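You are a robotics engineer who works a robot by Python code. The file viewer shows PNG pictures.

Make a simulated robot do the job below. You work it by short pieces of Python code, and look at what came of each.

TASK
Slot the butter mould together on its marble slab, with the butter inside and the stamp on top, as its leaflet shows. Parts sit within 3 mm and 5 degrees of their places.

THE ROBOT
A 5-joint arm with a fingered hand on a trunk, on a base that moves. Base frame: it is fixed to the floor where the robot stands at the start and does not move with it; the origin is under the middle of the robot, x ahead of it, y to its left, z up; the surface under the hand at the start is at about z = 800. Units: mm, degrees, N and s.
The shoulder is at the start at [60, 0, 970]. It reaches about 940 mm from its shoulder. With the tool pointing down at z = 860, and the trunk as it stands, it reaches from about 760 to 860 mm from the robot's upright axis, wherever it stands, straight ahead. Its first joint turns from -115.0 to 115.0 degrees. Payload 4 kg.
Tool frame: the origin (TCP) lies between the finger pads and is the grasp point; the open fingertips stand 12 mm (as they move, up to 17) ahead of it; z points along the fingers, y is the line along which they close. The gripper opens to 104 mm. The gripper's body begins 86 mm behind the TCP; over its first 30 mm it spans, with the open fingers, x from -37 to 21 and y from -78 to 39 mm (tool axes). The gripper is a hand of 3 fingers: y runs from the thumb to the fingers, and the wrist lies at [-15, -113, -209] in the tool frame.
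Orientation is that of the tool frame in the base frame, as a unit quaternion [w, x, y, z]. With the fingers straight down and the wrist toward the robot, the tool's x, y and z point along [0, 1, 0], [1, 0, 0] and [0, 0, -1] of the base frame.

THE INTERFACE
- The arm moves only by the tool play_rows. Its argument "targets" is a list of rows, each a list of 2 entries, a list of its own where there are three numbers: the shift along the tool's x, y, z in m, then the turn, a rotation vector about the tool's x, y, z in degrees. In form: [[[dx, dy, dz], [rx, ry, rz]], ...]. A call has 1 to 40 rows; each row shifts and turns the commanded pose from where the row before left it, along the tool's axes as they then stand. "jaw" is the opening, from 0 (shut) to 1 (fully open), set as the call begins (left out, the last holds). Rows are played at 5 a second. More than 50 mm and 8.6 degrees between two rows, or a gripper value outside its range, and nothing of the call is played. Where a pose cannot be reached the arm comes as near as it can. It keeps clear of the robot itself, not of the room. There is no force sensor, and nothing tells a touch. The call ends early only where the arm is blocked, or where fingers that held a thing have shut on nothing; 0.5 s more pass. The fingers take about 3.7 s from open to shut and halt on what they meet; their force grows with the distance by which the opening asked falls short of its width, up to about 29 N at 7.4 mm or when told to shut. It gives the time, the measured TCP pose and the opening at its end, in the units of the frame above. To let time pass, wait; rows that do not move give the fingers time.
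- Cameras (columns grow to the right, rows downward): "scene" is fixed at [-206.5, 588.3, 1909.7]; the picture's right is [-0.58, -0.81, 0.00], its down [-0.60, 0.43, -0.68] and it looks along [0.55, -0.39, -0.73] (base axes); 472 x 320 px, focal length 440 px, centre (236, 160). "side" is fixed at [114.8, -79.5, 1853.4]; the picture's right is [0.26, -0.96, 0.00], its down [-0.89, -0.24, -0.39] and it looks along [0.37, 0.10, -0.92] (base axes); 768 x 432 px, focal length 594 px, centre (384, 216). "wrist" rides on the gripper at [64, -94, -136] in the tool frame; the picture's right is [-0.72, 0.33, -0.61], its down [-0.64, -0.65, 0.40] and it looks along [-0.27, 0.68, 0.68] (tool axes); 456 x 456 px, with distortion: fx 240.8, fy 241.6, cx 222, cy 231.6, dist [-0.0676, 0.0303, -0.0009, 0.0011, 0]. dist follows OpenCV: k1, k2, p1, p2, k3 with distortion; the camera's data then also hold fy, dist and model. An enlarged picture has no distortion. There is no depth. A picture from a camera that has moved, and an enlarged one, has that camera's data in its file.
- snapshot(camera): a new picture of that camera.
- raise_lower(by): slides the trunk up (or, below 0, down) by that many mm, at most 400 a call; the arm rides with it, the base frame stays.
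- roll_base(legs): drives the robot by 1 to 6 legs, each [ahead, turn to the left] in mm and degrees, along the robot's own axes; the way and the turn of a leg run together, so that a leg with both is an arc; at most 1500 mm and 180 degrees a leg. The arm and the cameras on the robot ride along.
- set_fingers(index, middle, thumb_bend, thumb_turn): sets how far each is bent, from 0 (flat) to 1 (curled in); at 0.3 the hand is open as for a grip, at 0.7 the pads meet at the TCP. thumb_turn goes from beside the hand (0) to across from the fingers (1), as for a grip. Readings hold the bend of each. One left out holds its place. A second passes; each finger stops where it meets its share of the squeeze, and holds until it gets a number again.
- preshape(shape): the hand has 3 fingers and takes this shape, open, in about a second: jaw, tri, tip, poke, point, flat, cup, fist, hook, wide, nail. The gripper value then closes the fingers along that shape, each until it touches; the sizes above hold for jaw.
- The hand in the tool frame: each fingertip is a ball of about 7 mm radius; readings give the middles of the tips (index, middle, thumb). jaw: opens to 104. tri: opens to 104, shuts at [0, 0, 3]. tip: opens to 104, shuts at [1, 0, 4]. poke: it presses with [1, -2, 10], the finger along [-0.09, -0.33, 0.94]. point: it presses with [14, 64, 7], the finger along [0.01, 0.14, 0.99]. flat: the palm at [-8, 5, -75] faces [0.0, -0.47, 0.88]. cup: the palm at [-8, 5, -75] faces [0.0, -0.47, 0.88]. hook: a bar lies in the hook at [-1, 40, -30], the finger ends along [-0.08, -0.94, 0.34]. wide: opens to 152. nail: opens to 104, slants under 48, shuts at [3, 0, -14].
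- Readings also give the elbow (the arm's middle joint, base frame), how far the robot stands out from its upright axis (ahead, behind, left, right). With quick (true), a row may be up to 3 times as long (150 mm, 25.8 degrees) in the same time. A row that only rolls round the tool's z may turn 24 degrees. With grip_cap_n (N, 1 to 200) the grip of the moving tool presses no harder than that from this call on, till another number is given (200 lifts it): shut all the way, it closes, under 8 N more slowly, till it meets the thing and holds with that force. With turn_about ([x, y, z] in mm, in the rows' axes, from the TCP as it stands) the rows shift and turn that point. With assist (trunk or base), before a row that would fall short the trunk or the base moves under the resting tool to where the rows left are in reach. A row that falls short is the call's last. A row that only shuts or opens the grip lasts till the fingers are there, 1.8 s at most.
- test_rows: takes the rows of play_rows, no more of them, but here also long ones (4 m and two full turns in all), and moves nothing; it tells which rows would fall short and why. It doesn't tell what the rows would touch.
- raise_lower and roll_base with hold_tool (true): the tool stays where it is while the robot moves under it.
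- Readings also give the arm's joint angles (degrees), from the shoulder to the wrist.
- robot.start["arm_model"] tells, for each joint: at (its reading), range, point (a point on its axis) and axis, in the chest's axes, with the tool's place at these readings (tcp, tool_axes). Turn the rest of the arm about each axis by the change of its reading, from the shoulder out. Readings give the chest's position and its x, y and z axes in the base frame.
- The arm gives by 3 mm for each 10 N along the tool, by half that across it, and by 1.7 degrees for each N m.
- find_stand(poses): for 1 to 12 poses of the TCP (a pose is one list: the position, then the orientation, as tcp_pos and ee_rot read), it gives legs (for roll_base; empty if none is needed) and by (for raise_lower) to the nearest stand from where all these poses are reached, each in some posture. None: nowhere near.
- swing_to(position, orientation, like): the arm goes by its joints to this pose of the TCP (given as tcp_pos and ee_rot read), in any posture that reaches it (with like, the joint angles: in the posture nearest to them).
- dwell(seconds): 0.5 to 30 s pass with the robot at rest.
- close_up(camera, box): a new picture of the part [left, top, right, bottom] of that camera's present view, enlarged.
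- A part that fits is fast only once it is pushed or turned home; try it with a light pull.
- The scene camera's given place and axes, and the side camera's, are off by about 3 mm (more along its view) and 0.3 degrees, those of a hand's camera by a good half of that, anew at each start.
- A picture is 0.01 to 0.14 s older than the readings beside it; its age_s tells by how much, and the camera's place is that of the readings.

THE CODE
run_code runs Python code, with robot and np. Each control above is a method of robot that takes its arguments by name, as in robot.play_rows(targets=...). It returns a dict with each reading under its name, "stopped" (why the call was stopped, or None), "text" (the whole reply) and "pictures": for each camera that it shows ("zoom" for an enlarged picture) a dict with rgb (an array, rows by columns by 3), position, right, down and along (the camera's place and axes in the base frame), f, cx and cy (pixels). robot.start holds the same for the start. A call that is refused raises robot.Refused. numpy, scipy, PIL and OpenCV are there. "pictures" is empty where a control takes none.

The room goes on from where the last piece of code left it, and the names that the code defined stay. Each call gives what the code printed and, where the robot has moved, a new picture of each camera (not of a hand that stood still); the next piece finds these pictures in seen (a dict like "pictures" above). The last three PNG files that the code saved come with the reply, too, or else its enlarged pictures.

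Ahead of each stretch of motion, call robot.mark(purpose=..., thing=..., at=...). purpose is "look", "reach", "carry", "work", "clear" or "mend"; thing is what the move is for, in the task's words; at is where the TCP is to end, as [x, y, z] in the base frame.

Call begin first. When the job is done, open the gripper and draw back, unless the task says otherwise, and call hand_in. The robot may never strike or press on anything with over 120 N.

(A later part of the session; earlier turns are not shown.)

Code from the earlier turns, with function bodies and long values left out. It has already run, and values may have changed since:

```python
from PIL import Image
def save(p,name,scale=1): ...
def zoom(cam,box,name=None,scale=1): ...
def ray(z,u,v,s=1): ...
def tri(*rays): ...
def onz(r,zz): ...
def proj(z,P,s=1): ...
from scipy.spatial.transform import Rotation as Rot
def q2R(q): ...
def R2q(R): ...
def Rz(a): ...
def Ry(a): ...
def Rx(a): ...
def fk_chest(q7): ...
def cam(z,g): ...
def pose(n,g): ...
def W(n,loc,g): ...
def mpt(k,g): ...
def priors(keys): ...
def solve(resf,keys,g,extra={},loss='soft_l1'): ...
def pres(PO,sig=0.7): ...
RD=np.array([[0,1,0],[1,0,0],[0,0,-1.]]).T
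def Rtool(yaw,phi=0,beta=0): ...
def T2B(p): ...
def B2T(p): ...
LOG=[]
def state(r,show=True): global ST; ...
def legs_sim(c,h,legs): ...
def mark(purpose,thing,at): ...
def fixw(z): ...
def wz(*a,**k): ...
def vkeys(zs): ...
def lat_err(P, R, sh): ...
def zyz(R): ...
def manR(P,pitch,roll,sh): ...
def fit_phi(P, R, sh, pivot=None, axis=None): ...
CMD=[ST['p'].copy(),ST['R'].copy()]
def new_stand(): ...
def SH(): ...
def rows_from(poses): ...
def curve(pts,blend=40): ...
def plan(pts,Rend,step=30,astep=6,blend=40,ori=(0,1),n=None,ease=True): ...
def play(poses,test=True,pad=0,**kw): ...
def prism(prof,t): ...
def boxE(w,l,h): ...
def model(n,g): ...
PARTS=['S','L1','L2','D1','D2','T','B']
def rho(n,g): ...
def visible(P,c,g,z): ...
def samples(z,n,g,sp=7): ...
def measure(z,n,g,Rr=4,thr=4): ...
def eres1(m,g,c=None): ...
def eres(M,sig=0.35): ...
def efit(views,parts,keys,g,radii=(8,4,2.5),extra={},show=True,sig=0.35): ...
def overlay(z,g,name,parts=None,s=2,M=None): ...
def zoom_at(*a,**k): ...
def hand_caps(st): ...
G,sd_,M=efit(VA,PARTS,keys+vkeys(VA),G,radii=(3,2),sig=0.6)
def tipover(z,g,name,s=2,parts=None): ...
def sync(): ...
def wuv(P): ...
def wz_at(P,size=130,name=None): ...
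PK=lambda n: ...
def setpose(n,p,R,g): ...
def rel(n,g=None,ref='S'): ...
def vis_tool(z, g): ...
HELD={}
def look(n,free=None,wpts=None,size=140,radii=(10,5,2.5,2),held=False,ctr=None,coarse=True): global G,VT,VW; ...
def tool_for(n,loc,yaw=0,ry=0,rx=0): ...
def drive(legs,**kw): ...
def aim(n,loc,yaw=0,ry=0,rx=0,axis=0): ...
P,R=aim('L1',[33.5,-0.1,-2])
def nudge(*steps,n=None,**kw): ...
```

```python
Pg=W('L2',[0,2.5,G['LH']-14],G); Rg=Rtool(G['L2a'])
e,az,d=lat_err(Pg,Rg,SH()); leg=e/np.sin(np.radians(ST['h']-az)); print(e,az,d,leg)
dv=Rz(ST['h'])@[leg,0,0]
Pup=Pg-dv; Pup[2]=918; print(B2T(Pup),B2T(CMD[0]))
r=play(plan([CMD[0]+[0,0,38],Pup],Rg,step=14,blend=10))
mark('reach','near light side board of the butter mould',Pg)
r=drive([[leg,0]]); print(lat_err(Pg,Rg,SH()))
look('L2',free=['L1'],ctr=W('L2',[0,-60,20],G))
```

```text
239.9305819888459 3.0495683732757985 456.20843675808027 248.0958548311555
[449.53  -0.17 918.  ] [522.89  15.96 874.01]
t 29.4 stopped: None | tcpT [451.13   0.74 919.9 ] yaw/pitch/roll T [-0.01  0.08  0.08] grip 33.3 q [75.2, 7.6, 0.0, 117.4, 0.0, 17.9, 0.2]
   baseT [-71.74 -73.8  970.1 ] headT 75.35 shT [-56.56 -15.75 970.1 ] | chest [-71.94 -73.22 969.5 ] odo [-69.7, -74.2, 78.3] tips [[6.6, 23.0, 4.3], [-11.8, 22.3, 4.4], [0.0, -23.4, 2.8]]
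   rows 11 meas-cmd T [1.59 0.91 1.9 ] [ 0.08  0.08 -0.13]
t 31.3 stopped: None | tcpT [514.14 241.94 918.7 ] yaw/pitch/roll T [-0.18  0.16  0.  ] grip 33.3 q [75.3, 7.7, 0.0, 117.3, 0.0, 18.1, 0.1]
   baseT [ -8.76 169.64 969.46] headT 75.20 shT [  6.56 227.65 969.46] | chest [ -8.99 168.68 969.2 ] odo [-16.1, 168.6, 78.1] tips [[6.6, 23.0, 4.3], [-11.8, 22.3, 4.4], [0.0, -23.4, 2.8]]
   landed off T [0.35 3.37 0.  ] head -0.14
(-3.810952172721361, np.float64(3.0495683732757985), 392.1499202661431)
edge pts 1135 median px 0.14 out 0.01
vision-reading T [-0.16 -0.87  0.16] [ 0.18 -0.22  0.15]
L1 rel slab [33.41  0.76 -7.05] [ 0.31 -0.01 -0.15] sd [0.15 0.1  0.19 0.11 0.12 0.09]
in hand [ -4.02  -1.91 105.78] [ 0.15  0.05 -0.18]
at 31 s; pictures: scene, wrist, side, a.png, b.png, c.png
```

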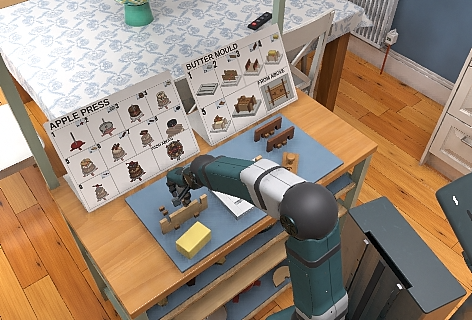

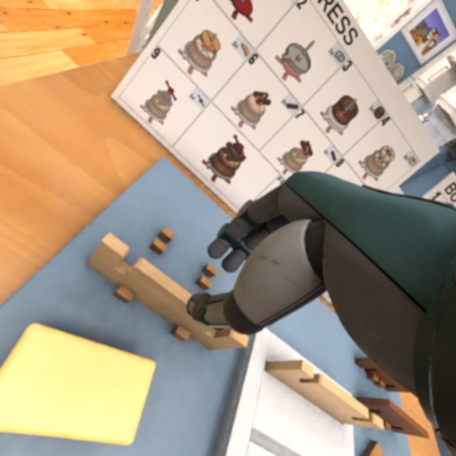

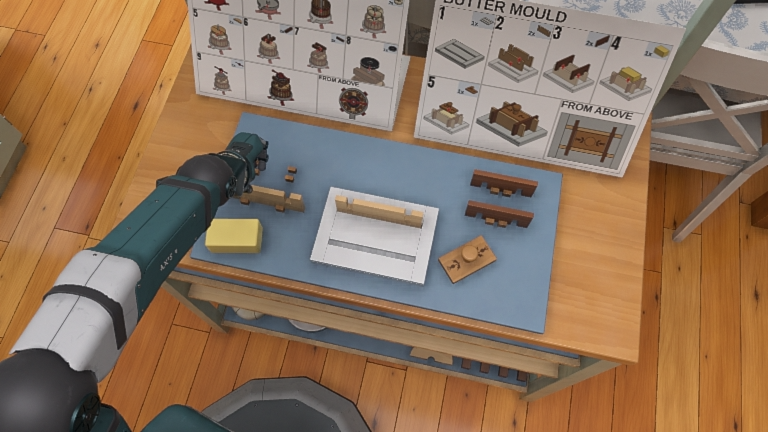

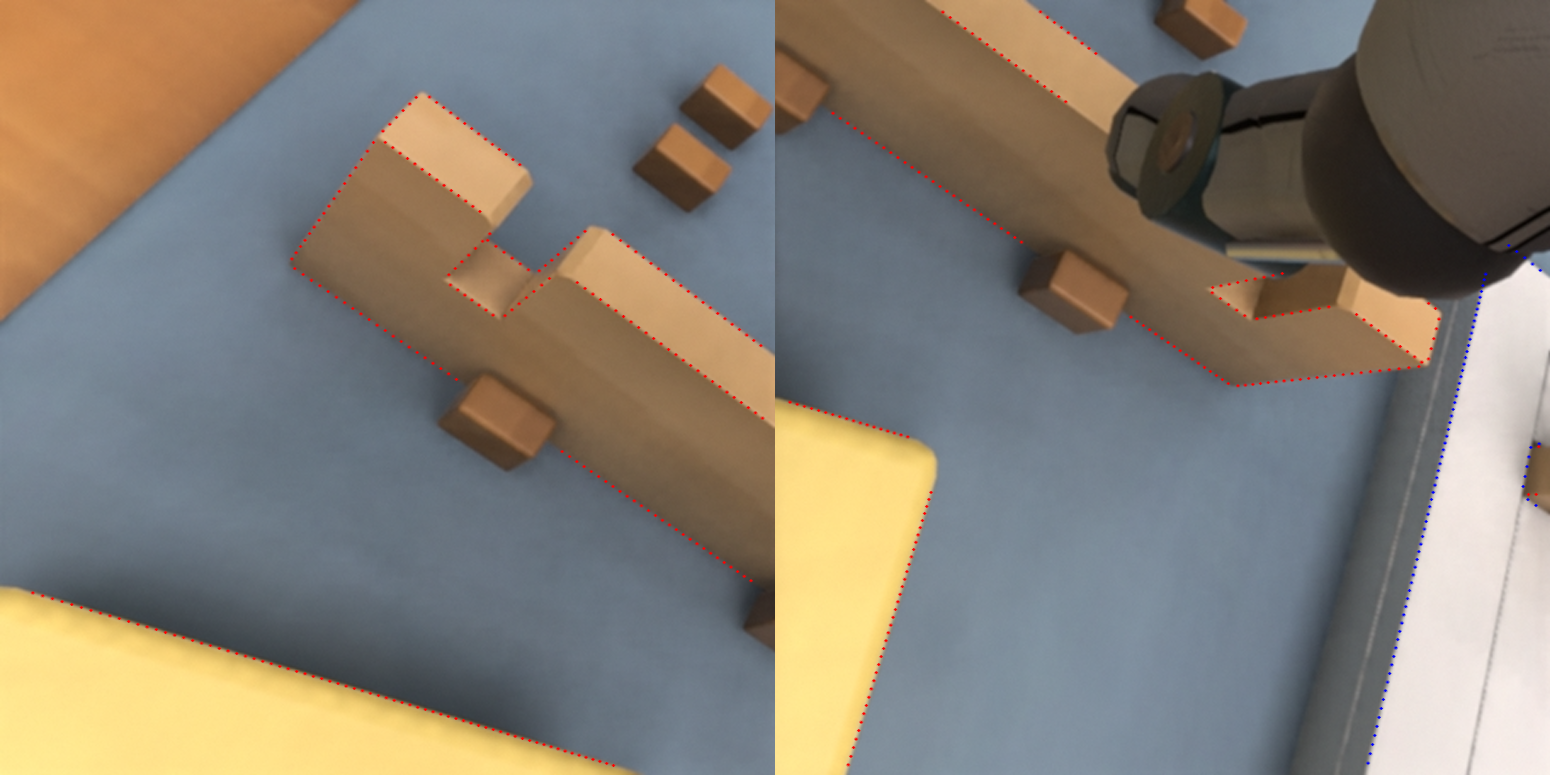

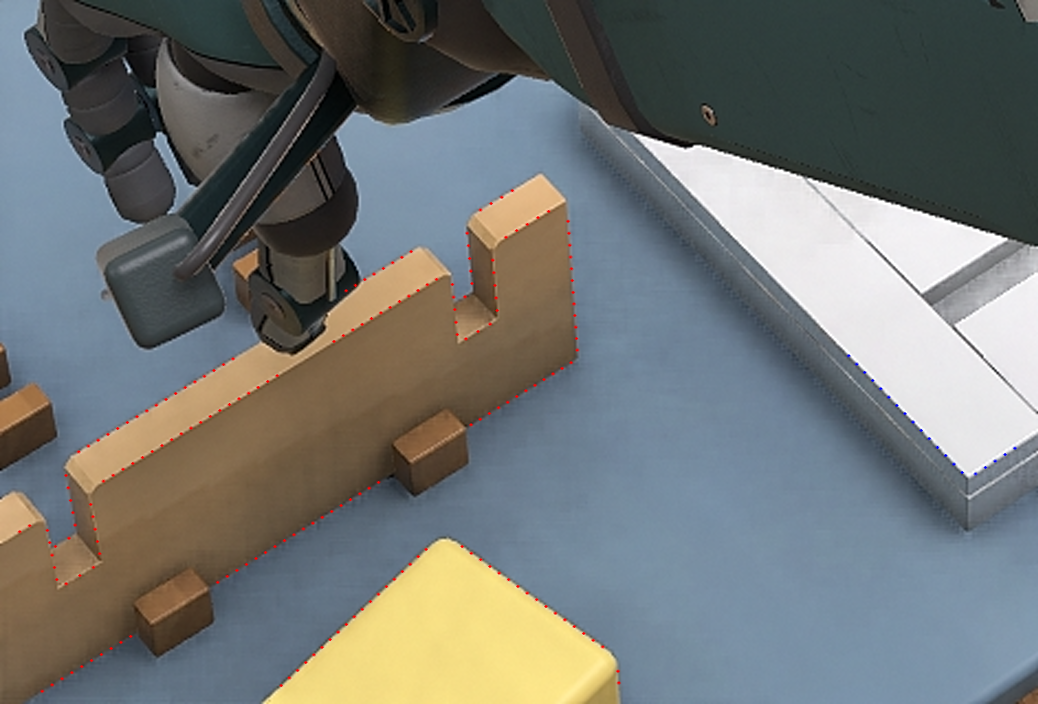

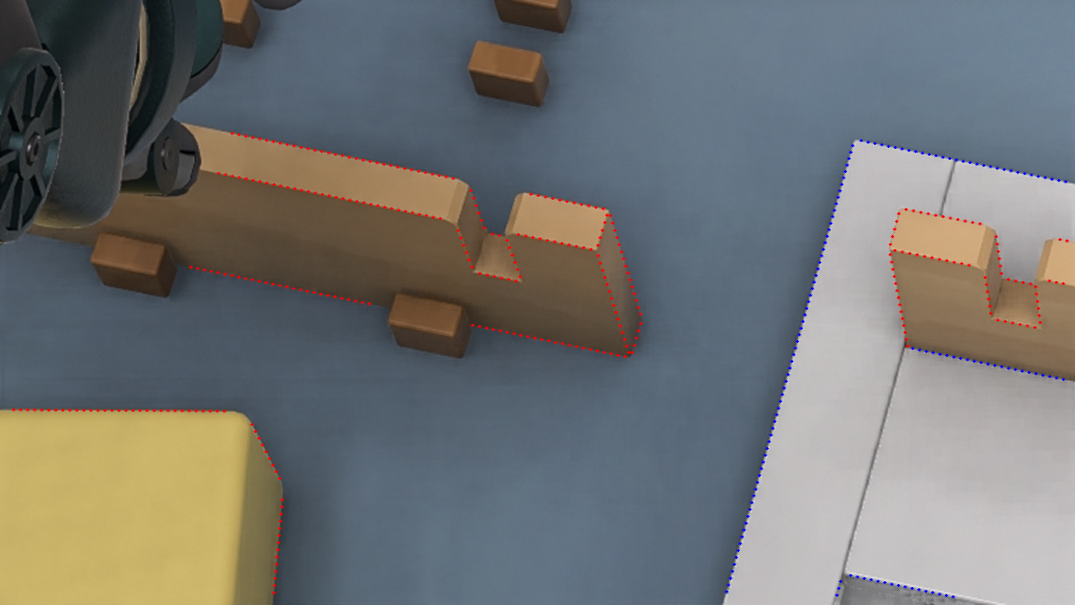

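```python
def vis_sh():
    pc,Rc,_=fk_chest(ST['q']); Rb=VT[1]@Rc.T; h=np.degrees(np.arctan2(Rb[1,0]-Rb[0,1],Rb[0,0]+Rb[1,1])); sh=VT[0]-Rz(h)@(pc-[60,0,0])
    e,az,_=lat_err(VT[0],VT[1],sh); return sh+e*np.array([-np.sin(np.radians(az)),np.cos(np.radians(az)),0])
def v2c(P,R): return P+CMD[0]-VT[0],CMD[1]@VT[1].T@R
Pg=W('L2',[1.5,2.5,G['LH']-15],G); Pg,Rg,a=fit_phi(Pg,Rtool(G['L2a']),vis_sh()); print(a)
P,R=v2c(Pg,Rg)
r=play(plan([P],R,step=16))
r=play([],test=False,pad=1,jaw=0,grip_cap_n=15)
mark('carry','near light side board to the near groove of the marble slab',W('S',[-33.5,0,G['SH']-7+46],G))
look('L2',held=True)
r=play(plan([CMD[0]+[0,0,45]],CMD[1],step=10))
look('L2',held=True)
```

```text
-0.007994786692786705
t 33.0 stopped: None | tcpT [514.32 241.53 857.6 ] yaw/pitch/roll T [-0.18  0.16  0.  ] grip 33.3 q [75.3, 13.7, 0.0, 121.2, 0.0, 8.3, 0.1]
   baseT [ -8.05 169.22 970.05] headT 75.20 shT [  7.28 227.23 970.05] | chest [ -8.87 169.07 969.2 ] odo [-16.2, 168.4, 78.1] tips [[6.6, 23.0, 4.3], [-11.8, 22.3, 4.4], [0.0, -23.4, 2.8]]
   rows 6 meas-cmd T [0.5  0.76 0.1 ] [ 0.19 -0.06 -0.15]
t 35.1 stopped: None | tcpT [514.32 241.53 857.3 ] yaw/pitch/roll T [-0.18  0.16  0.  ] grip 6.9 q [75.3, 13.7, 0.0, 121.2, 0.0, 8.2, 0.1]
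   baseT [ -8.41 169.23 969.55] headT 75.20 shT [  6.91 227.24 969.55] | chest [ -8.87 169.07 969.1 ] odo [-16.2, 168.4, 78.1] tips [[7.1, 6.8, 4.1], [-11.0, 7.1, 2.6], [-0.3, -13.1, 2.0]]
   rows 1 meas-cmd T [ 0.5   0.76 -0.2 ] [ 0.19 -0.06 -0.15]
edge pts 839 median px 0.14 out 0.02
vision-reading T [-0.22 -0.19 -0.15] [ 0.06 -0.15  0.15]
L2 rel slab [ 24.54 224.86 -21.25] [-0.06 -0.84 -0.2 ] sd [0.03 0.03 0.05 0.02 0.03 0.02]
in hand [-4.07 -2.41 43.91] [ 0.1  -0.86 -0.26]
t 36.7 stopped: None | tcpT [513.6  239.16 900.9 ] yaw/pitch/roll T [-0.34  0.16  0.  ] grip 6.3 q [75.5, 9.1, 0.0, 118.7, 0.0, 15.3, 0.0]
   baseT [ -8.64 169.07 968.82] headT 75.16 shT [  6.73 227.07 968.82] | chest [ -8.87 169.07 969.2 ] odo [-16.2, 168.4, 78.1] tips [[7.1, 6.8, 4.1], [-11.0, 7.1, 2.6], [-0.3, -13.1, 2.0]]
   rows 6 meas-cmd T [-0.22 -1.6  -1.6 ] [ 0.19 -0.06 -0.31]
edge pts 882 median px 0.14 out 0.01
vision-reading T [-0.2   0.52  0.43] [ 0.05 -0.17  0.26]
L2 rel slab [ 23.77 223.03  22.77] [ 0.29 -0.74 -0.5 ] sd [0.02 0.03 0.05 0.02 0.03 0.02]
in hand [-4.24 -2.49 44.08] [ 0.5  -0.72 -0.55]
at 37 s; pictures: scene, wrist, side, a.png, b.png, c.png
```

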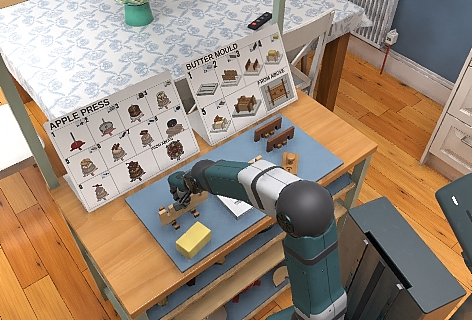

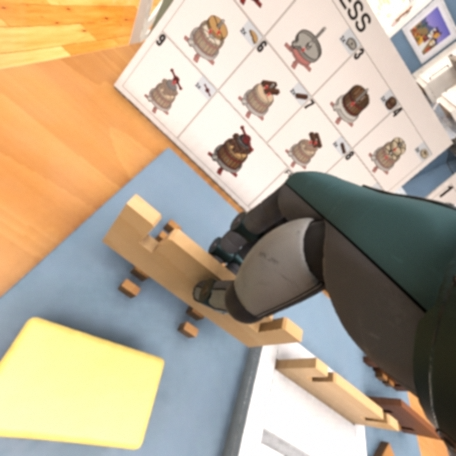

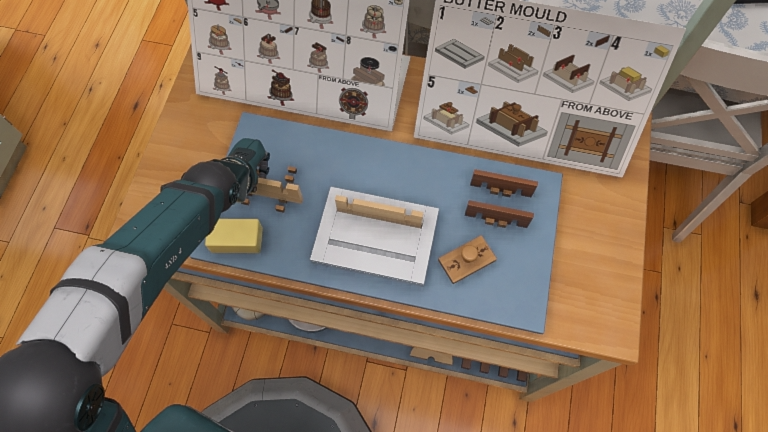

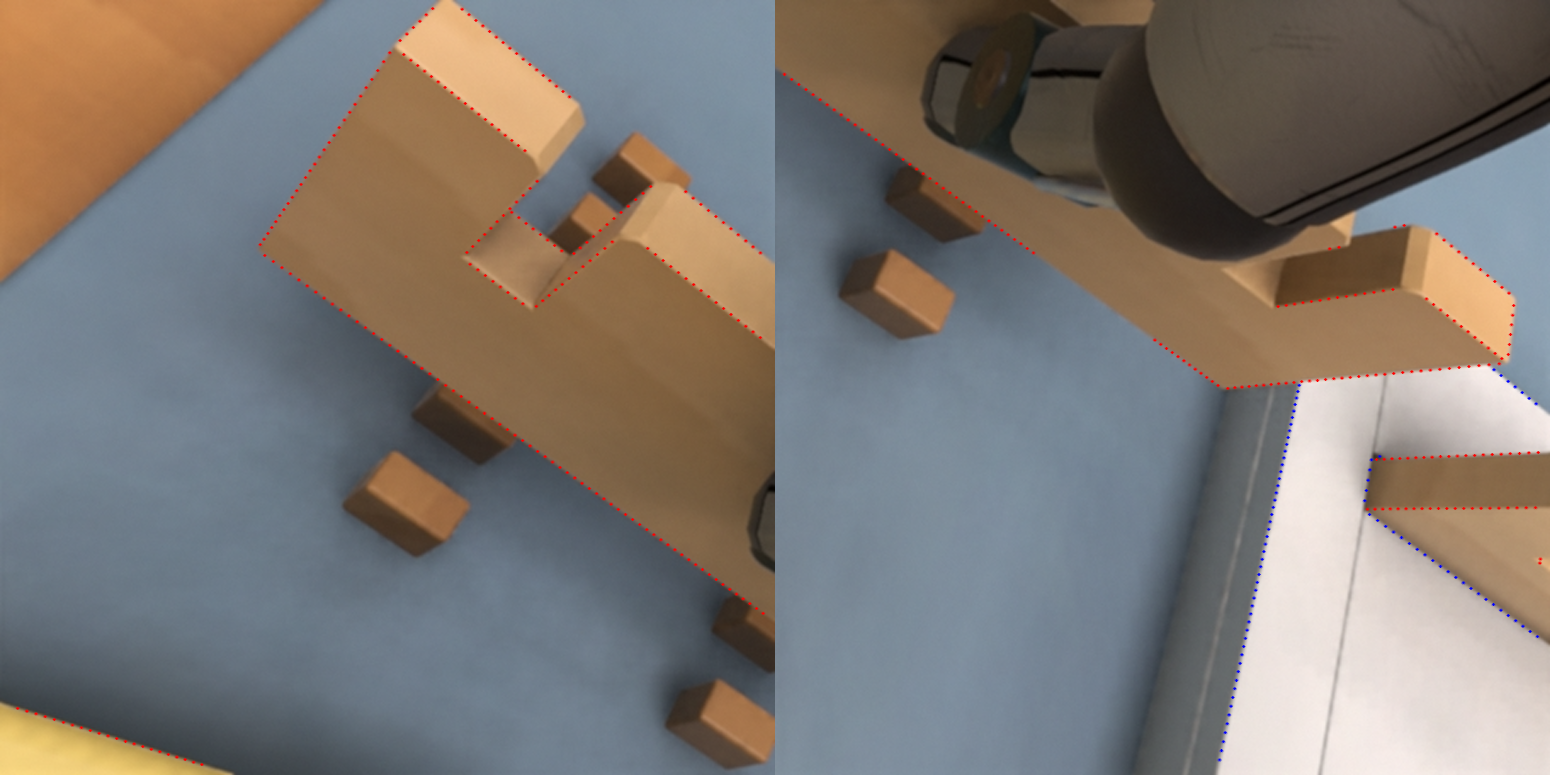

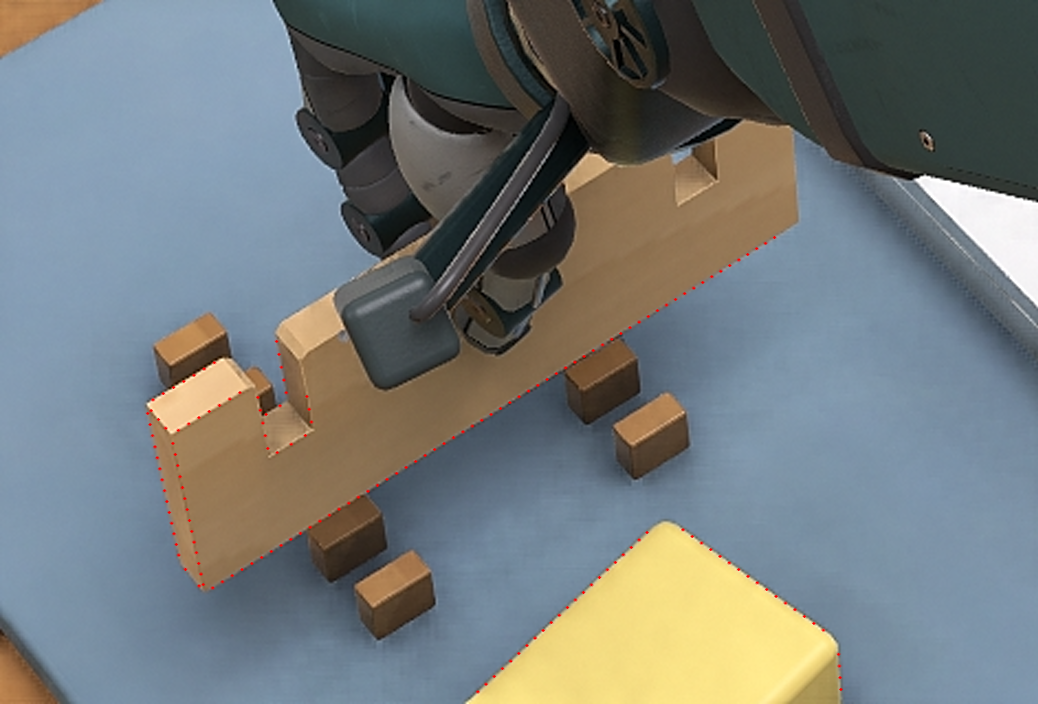

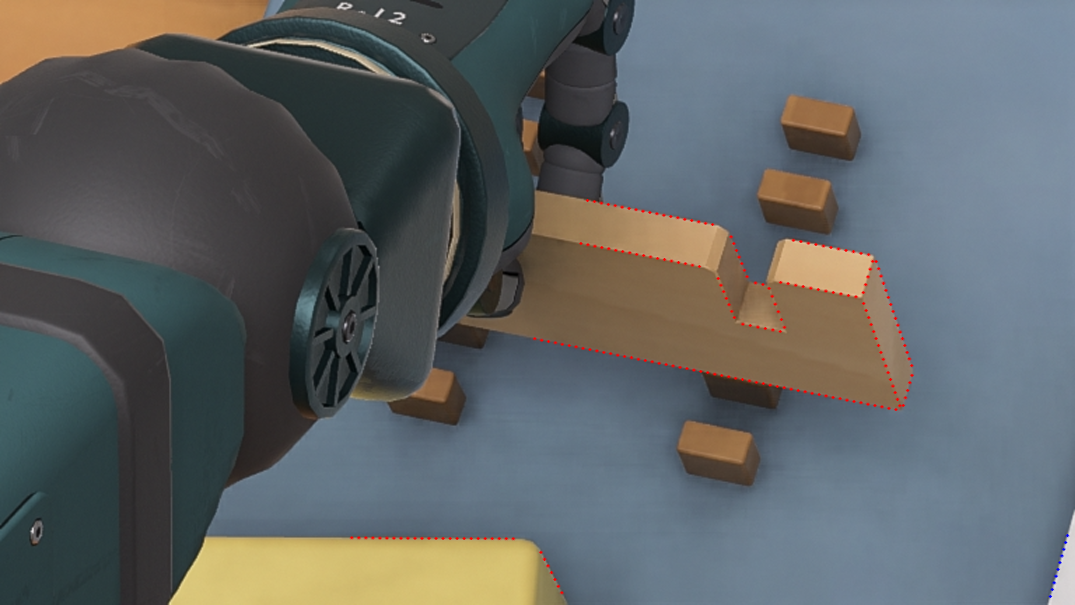

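```python
P,R,pp,Rp=tool_for('L2',[-33.5,0.3,3],rx=-0.3)
e,az,d=lat_err(P,R,vis_sh()); leg=e/np.sin(np.radians(ST['h']-az)); print(e,az,d,leg)
r=drive([[leg-4,0]]); print(lat_err(P,R,SH()))
look('L2',held=True)
P,R=aim('L2',[-33.5,0.3,4])
```

```text
-223.01080805578465 2.8967689443472557 339.86543919492993 -230.66859409599326
t 38.7 stopped: None | tcpT [452.05   8.9  901.6 ] yaw/pitch/roll T [-0.66  0.08  0.08] grip 6.3 q [75.5, 9.0, 0.0, 118.8, 0.0, 15.3, 0.0]
   baseT [-70.   -58.23 969.36] headT 74.84 shT [-54.31  -0.32 969.36] | chest [-69.82 -59.31 970.8 ] odo [-66.1, -65.4, 77.8] tips [[7.1, 6.8, 4.1], [-11.0, 7.1, 2.6], [-0.3, -13.1, 2.0]]
   landed off T [-0.94 -0.55  0.  ] head -0.32
(2.024740149935353, np.float64(2.8967689443472557), 400.6336967102958)
edge pts 1539 median px 0.18 out 0.02
vision-reading T [ 1.34 -1.26  0.11] [ 0.02 -0.06  0.15]
L2 rel slab [-36.83  -8.87  23.18] [-0.19 -0.74 -0.52] sd [0.02 0.02 0.04 0.01 0.02 0.02]
in hand [-4.29 -2.48 44.04] [ 0.45 -0.77 -0.62]
   forced turn about part axis 0 0.02
at 39 s; pictures: scene, wrist, side, a.png, b.png, c.png
```

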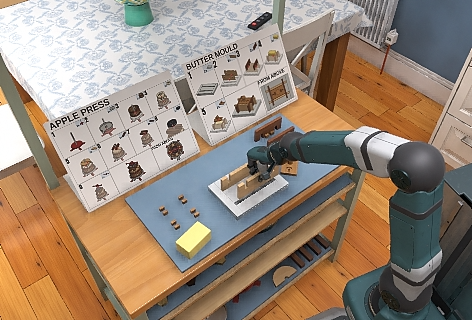

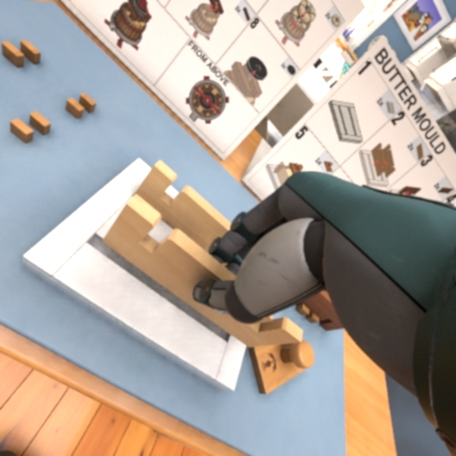

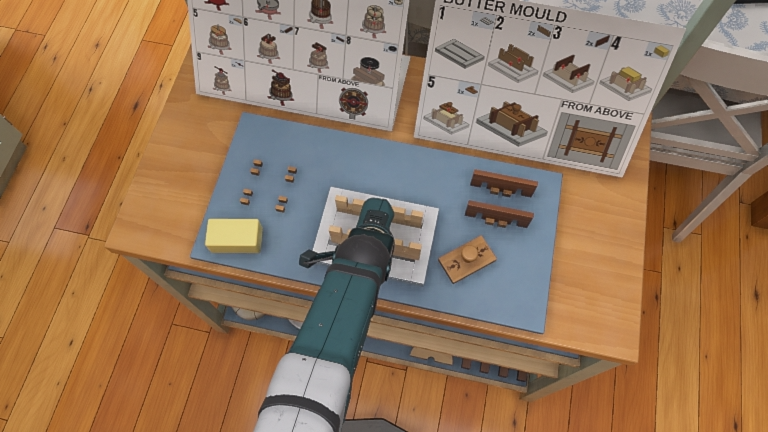

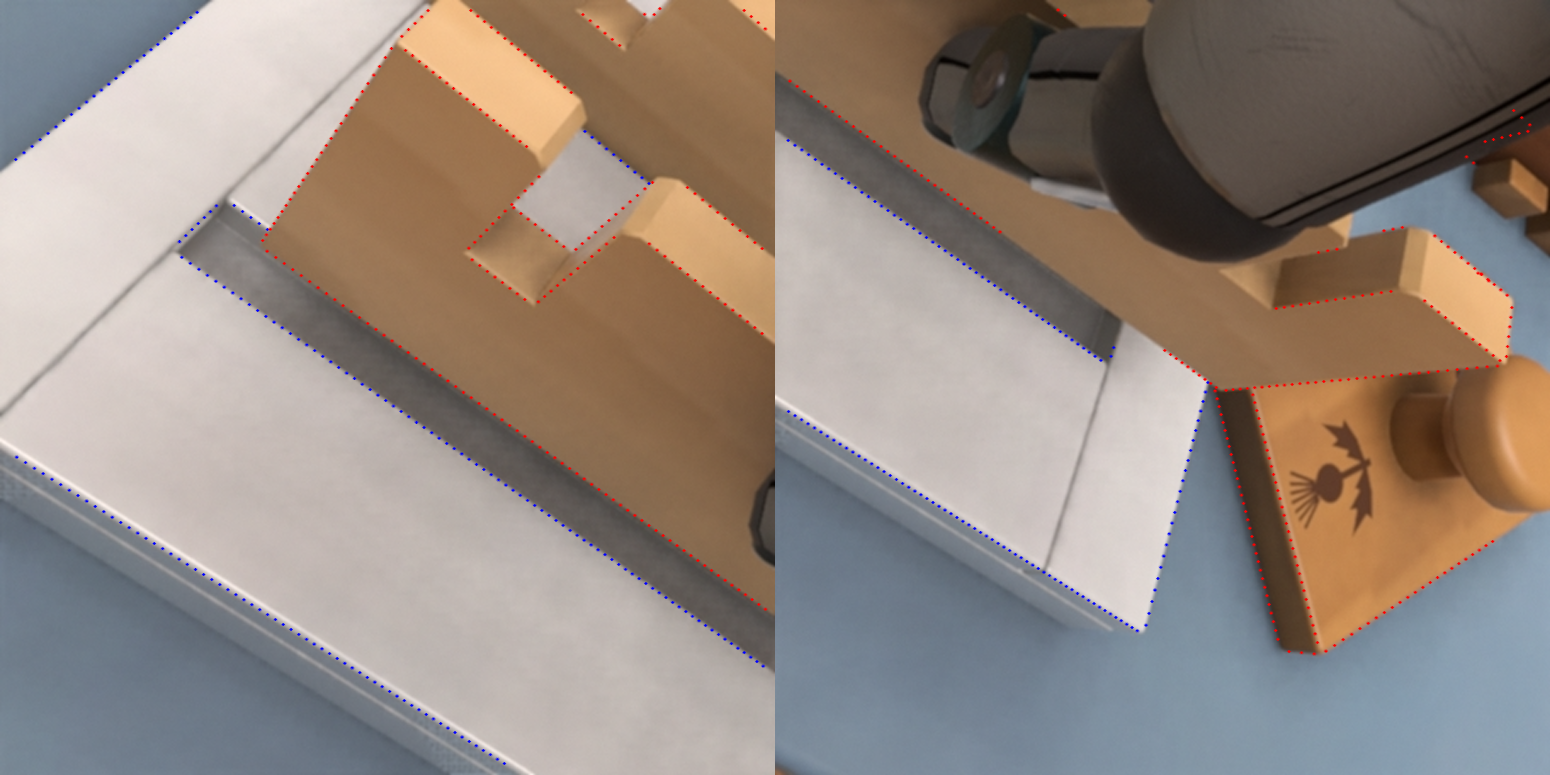

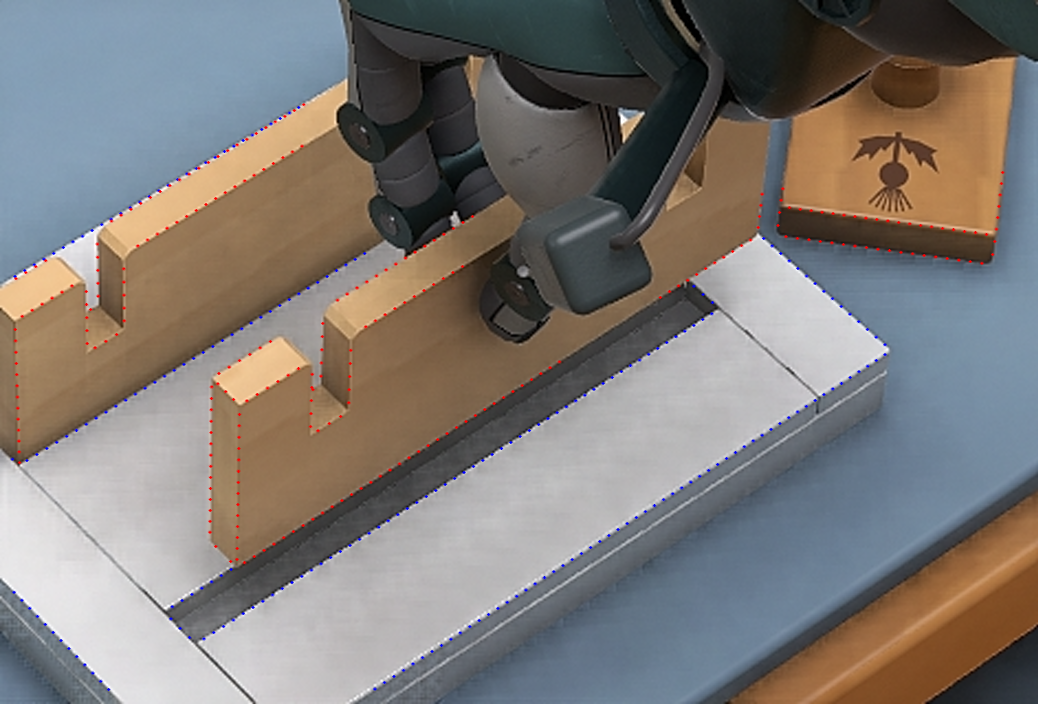

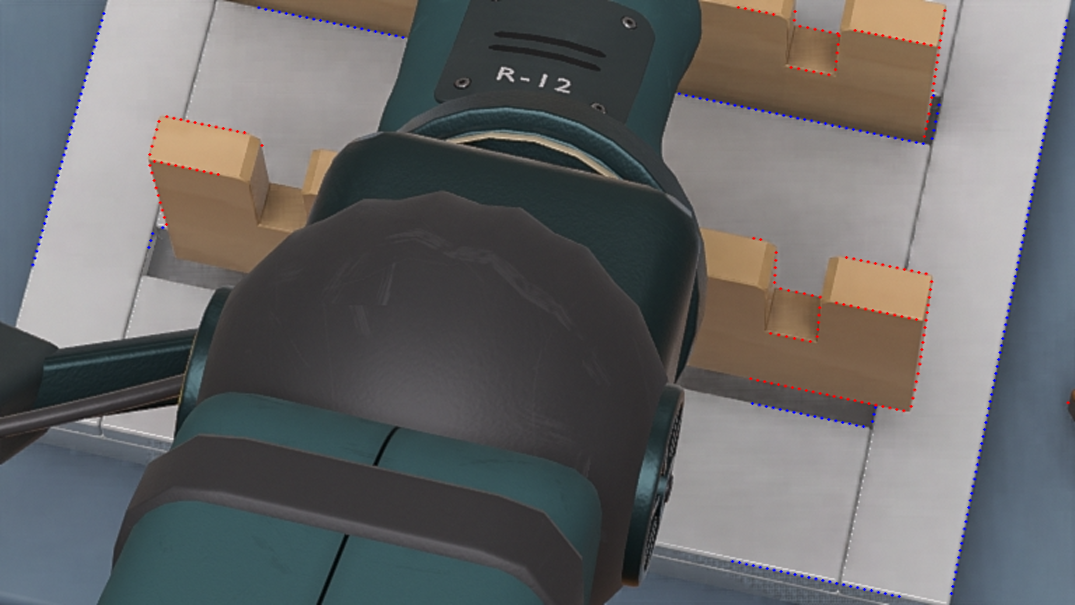

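```python
P,R=aim('L2',[-33.5,-0.3,2.5])
r=play(plan([P+[0,0,8],P],R,step=6,blend=8))
look('L2',held=True)
```

```text
forced turn about part axis 0 -0.02
t 40.1 stopped: None | tcpT [457.41  17.84 881.7 ] yaw/pitch/roll T [-0.5   0.56  0.42] grip 6.4 q [74.6, 11.8, 0.0, 119.0, 0.0, 12.7, 0.9]
   baseT [-68.91 -57.67 970.5 ] headT 74.82 shT [-53.2    0.23 970.5 ] | chest [-69.96 -58.1  970.4 ] odo [-66.0, -65.3, 77.9] tips [[6.5, 5.6, 3.7], [-11.0, 7.1, 2.6], [0.4, -13.8, 3.8]]
   rows 6 meas-cmd T [1.5  0.73 0.78] [-0.16 -0.27 -0.03]
edge pts 1444 median px 0.20 out 0.08
vision-reading T [ 0.44 -0.68 -0.8 ] [ 0.12 -0.17  0.14]
L2 rel slab [-33.91   2.14   2.43] [3.28 0.42 1.21] sd [0.04 0.03 0.05 0.02 0.03 0.04]
in hand [-3.15 -3.79 43.98] [3.77 0.07 0.64]
at 40 s; pictures: scene, wrist, side, a.png, b.png, c.png
```

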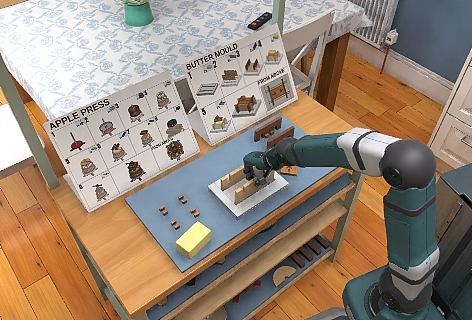

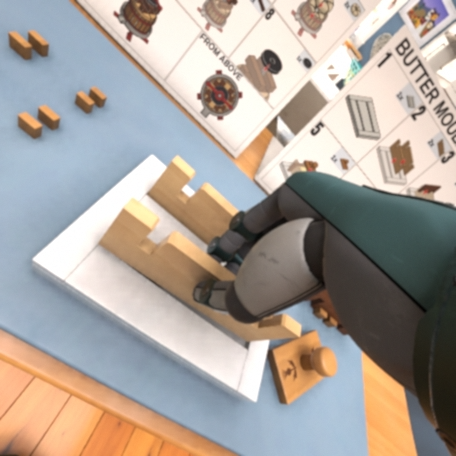

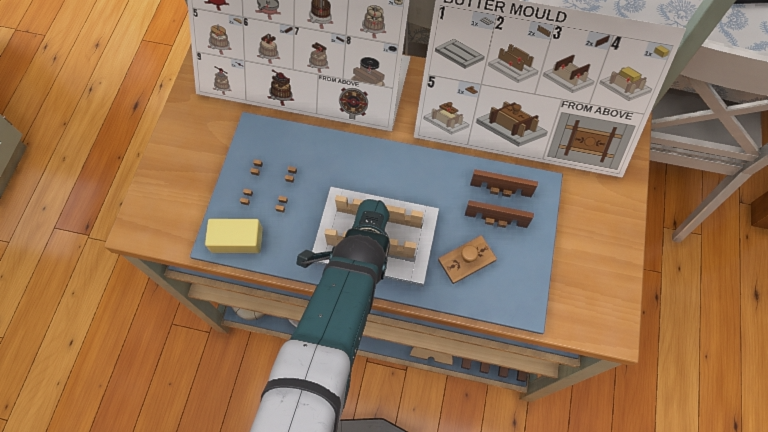

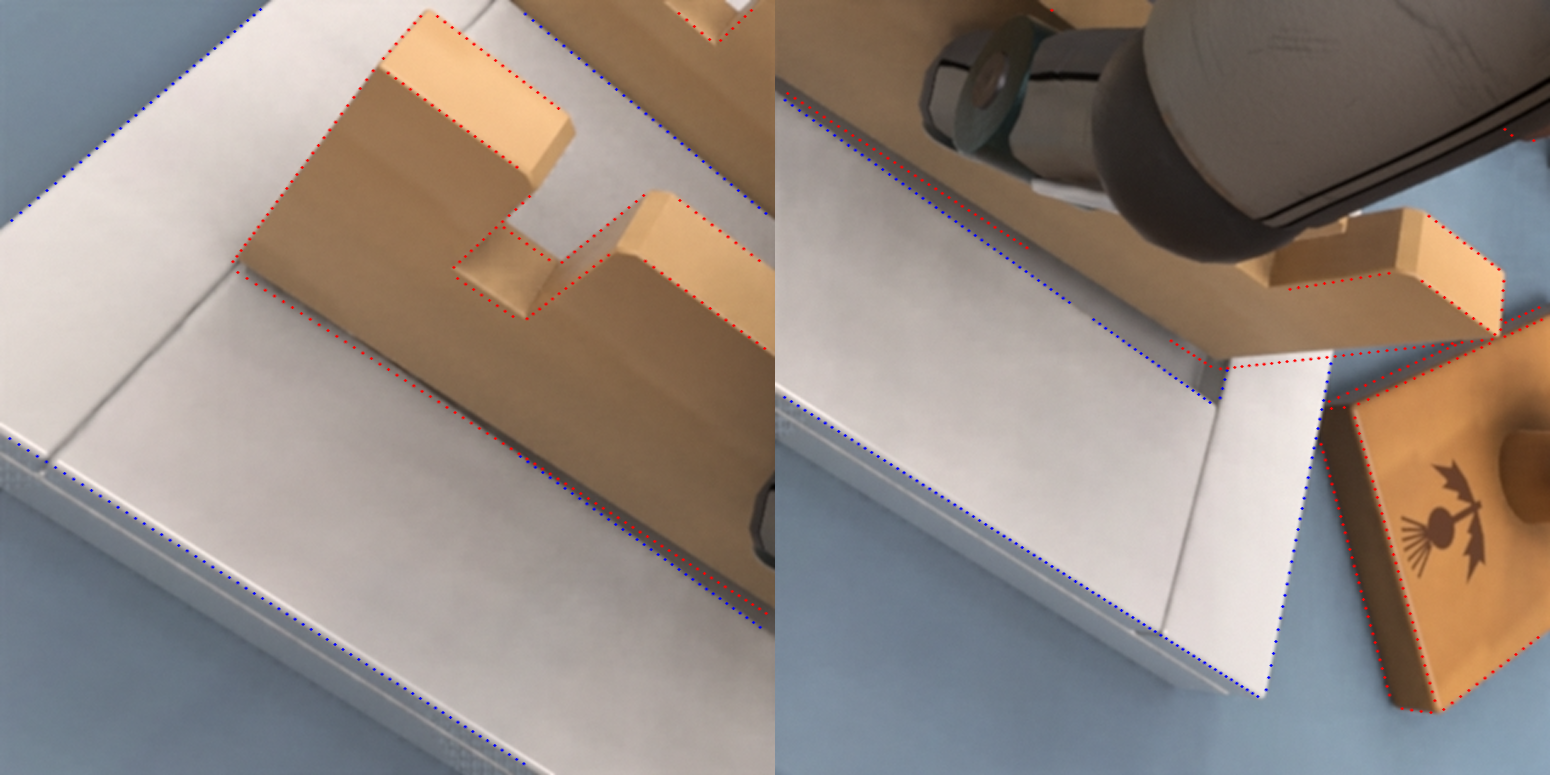

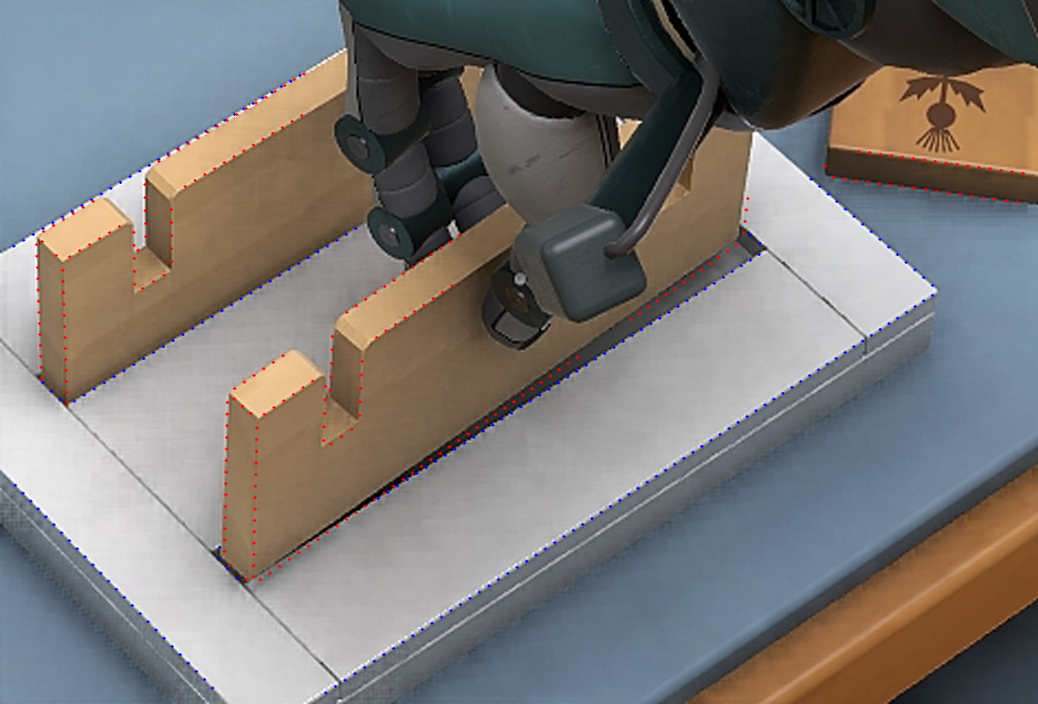

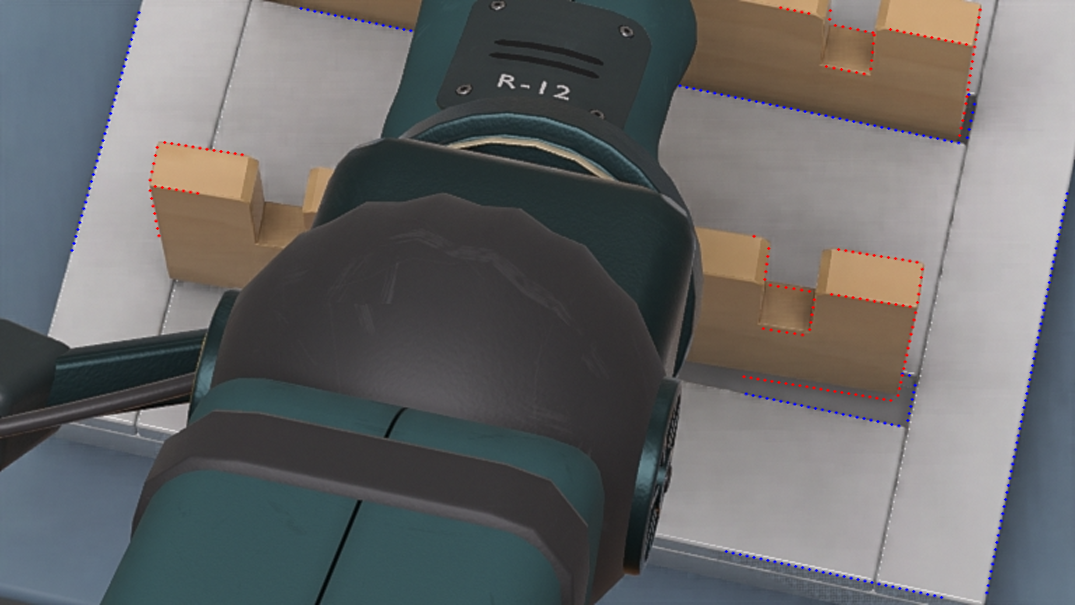

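```python
def score(n,g,views):
    t=0;k=0
    for z in views:
        m=measure(z,n,g,2.5); k+=len(samples(z,n,g)[0])
        if m: t+=(np.exp(-.5*(eres1(m,g)/.5)**2)).sum()
    return t/max(k,1)
def refit(n,held=True,tries=((0,0,0),(0,-2.5,0),(0,2.5,0),(2.5,0,0),(-2.5,0,0),(0,0,2.5),(0,0,-2.5)),good=0.85,piv=None):
    global G,VT
    best=(score(n,G,VW),G); ks=PK(n); vk=vkeys(VW); piv=np.array([0,0,45.] if piv is None else piv); G1=G
    for t in tries:
        if best[0]>good: break
        g=dict(G1); p,R=pose(n,g); R2=R@Rot.from_euler('ZYX',t,degrees=True).as_matrix(); setpose(n,p+R@piv-R2@piv,R2,g)
        ex={k:(0,1.5 if int(k[-1])<3 else .15) for k in vk}; ex.update({k:(g[k],5) for k in ks})
        g,sd,M=efit(VW,[n],ks,g,radii=(10,6,3),extra={k:ex[k] for k in ks},show=False,sig=1.)
        g,sd,M=efit(VW,PARTS,vk+ks,g,radii=(2.5,2),extra=ex,show=False)
        s=score(n,g,VW)
        if s>best[0]: best=(s,g)
    G=best[1]; VT=vis_tool(VW[0],G); ST['vt']=VT; p,R=pose(n,G); h=(VT[1].T@(p-VT[0]),VT[1].T@R)
    if held: HELD[n]=h
    print('score %.2f'%best[0],n,'rel slab',*rel(n),'in hand',h[0],Rot.from_matrix(RD@h[1]).as_euler('ZYX',degrees=True))
    k=len(VW)-3
    Image.fromarray(np.hstack([overlay(z,G,None,s=1.7) for z in VW[:k][:2]])).save('a.png')
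    overlay(VW[k],G,'b.png',s=2.2); overlay(VW[k+1],G,'c.png',s=1.4)
refit('L2')
for s in LOG: print(s['r']['clock'],s['r']['grip_width'],s['r']['bend'],np.array(s['r']['fingertips']).tolist())
```

```text
score 0.82 L2 rel slab [-32.41   2.34   2.47] [ 3.38 -1.06  1.42] in hand [-2.91 -2.28 43.94] [ 3.88 -1.39  0.84]
0.0 103.5 [0.3, 0.3, 0.3, 0.97] [[5.8, 57.5, 3.3], [-10.6, 58.0, 3.7], [-0.1, -59.1, 1.9]]
6.7 103.5 [0.3, 0.3, 0.3, 0.97] [[5.8, 57.5, 3.3], [-10.6, 58.0, 3.7], [-0.1, -59.1, 1.9]]
9.0 103.5 [0.3, 0.3, 0.3, 0.97] [[5.8, 57.5, 3.3], [-10.6, 58.0, 3.7], [-0.1, -59.1, 1.9]]
11.0 103.5 [0.3, 0.3, 0.3, 0.97] [[5.8, 57.5, 3.3], [-10.6, 58.0, 3.7], [-0.1, -59.1, 1.9]]
13.3 35.2 [0.56, 0.56, 0.56, 1.0] [[6.2, 24.9, 4.0], [-11.2, 25.6, 4.0], [-0.1, -26.5, 2.8]]
14.4 35.2 [0.56, 0.56, 0.56, 1.0] [[6.2, 24.9, 4.0], [-11.2, 25.6, 4.0], [-0.1, -26.5, 2.8]]
16.5 2.5 [0.69, 0.69, 0.68, 1.0] [[7.1, 7.3, 3.9], [-11.5, 8.3, 3.8], [1.2, -12.2, 3.4]]
18.0 2.3 [0.69, 0.69, 0.68, 1.0] [[7.1, 7.3, 3.9], [-11.1, 9.7, 3.5], [1.2, -12.2, 3.4]]
19.6 1.8 [0.68, 0.7, 0.68, 1.0] [[5.8, 7.4, 4.4], [-10.6, 8.2, 3.5], [1.2, -12.2, 3.4]]
20.8 1.9 [0.68, 0.7, 0.68, 1.0] [[5.8, 7.4, 4.4], [-10.6, 8.2, 3.5], [1.2, -12.2, 3.4]]
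22.4 1.9 [0.68, 0.7, 0.68, 1.0] [[5.8, 7.4, 4.4], [-10.6, 8.2, 3.5], [1.2, -12.2, 3.4]]
24.0 2.7 [0.69, 0.7, 0.67, 1.0] [[5.8, 7.4, 4.4], [-11.4, 7.8, 2.9], [-0.5, -11.6, 3.4]]
25.2 2.7 [0.69, 0.7, 0.67, 1.0] [[5.8, 7.4, 4.4], [-11.4, 7.8, 2.9], [-0.5, -11.6, 3.4]]
25.8 2.7 [0.69, 0.7, 0.67, 1.0] [[5.8, 7.4, 4.4], [-11.4, 7.8, 2.9], [-0.5, -11.6, 3.4]]
27.0 33.1 [0.58, 0.58, 0.57, 1.0] [[6.6, 23.0, 4.3], [-11.8, 22.3, 4.4], [0.0, -23.4, 2.8]]
29.4 33.3 [0.58, 0.58, 0.57, 1.0] [[6.6, 23.0, 4.3], [-11.8, 22.3, 4.4], [0.0, -23.4, 2.8]]
31.3 33.3 [0.58, 0.58, 0.57, 1.0] [[6.6, 23.0, 4.3], [-11.8, 22.3, 4.4], [0.0, -23.4, 2.8]]
33.0 33.3 [0.58, 0.58, 0.57, 1.0] [[6.6, 23.0, 4.3], [-11.8, 22.3, 4.4], [0.0, -23.4, 2.8]]
35.1 6.9 [0.7, 0.7, 0.65, 1.0] [[7.1, 6.8, 4.1], [-11.0, 7.1, 2.6], [-0.3, -13.1, 2.0]]
36.7 6.3 [0.7, 0.7, 0.65, 1.0] [[7.1, 6.8, 4.1], [-11.0, 7.1, 2.6], [-0.3, -13.1, 2.0]]
38.7 6.3 [0.7, 0.7, 0.65, 1.0] [[7.1, 6.8, 4.1], [-11.0, 7.1, 2.6], [-0.3, -13.1, 2.0]]
40.1 6.4 [0.7, 0.7, 0.65, 1.0] [[6.5, 5.6, 3.7], [-11.0, 7.1, 2.6], [0.4, -13.8, 3.8]]
at 40 s; pictures: a.png, b.png, c.png
```

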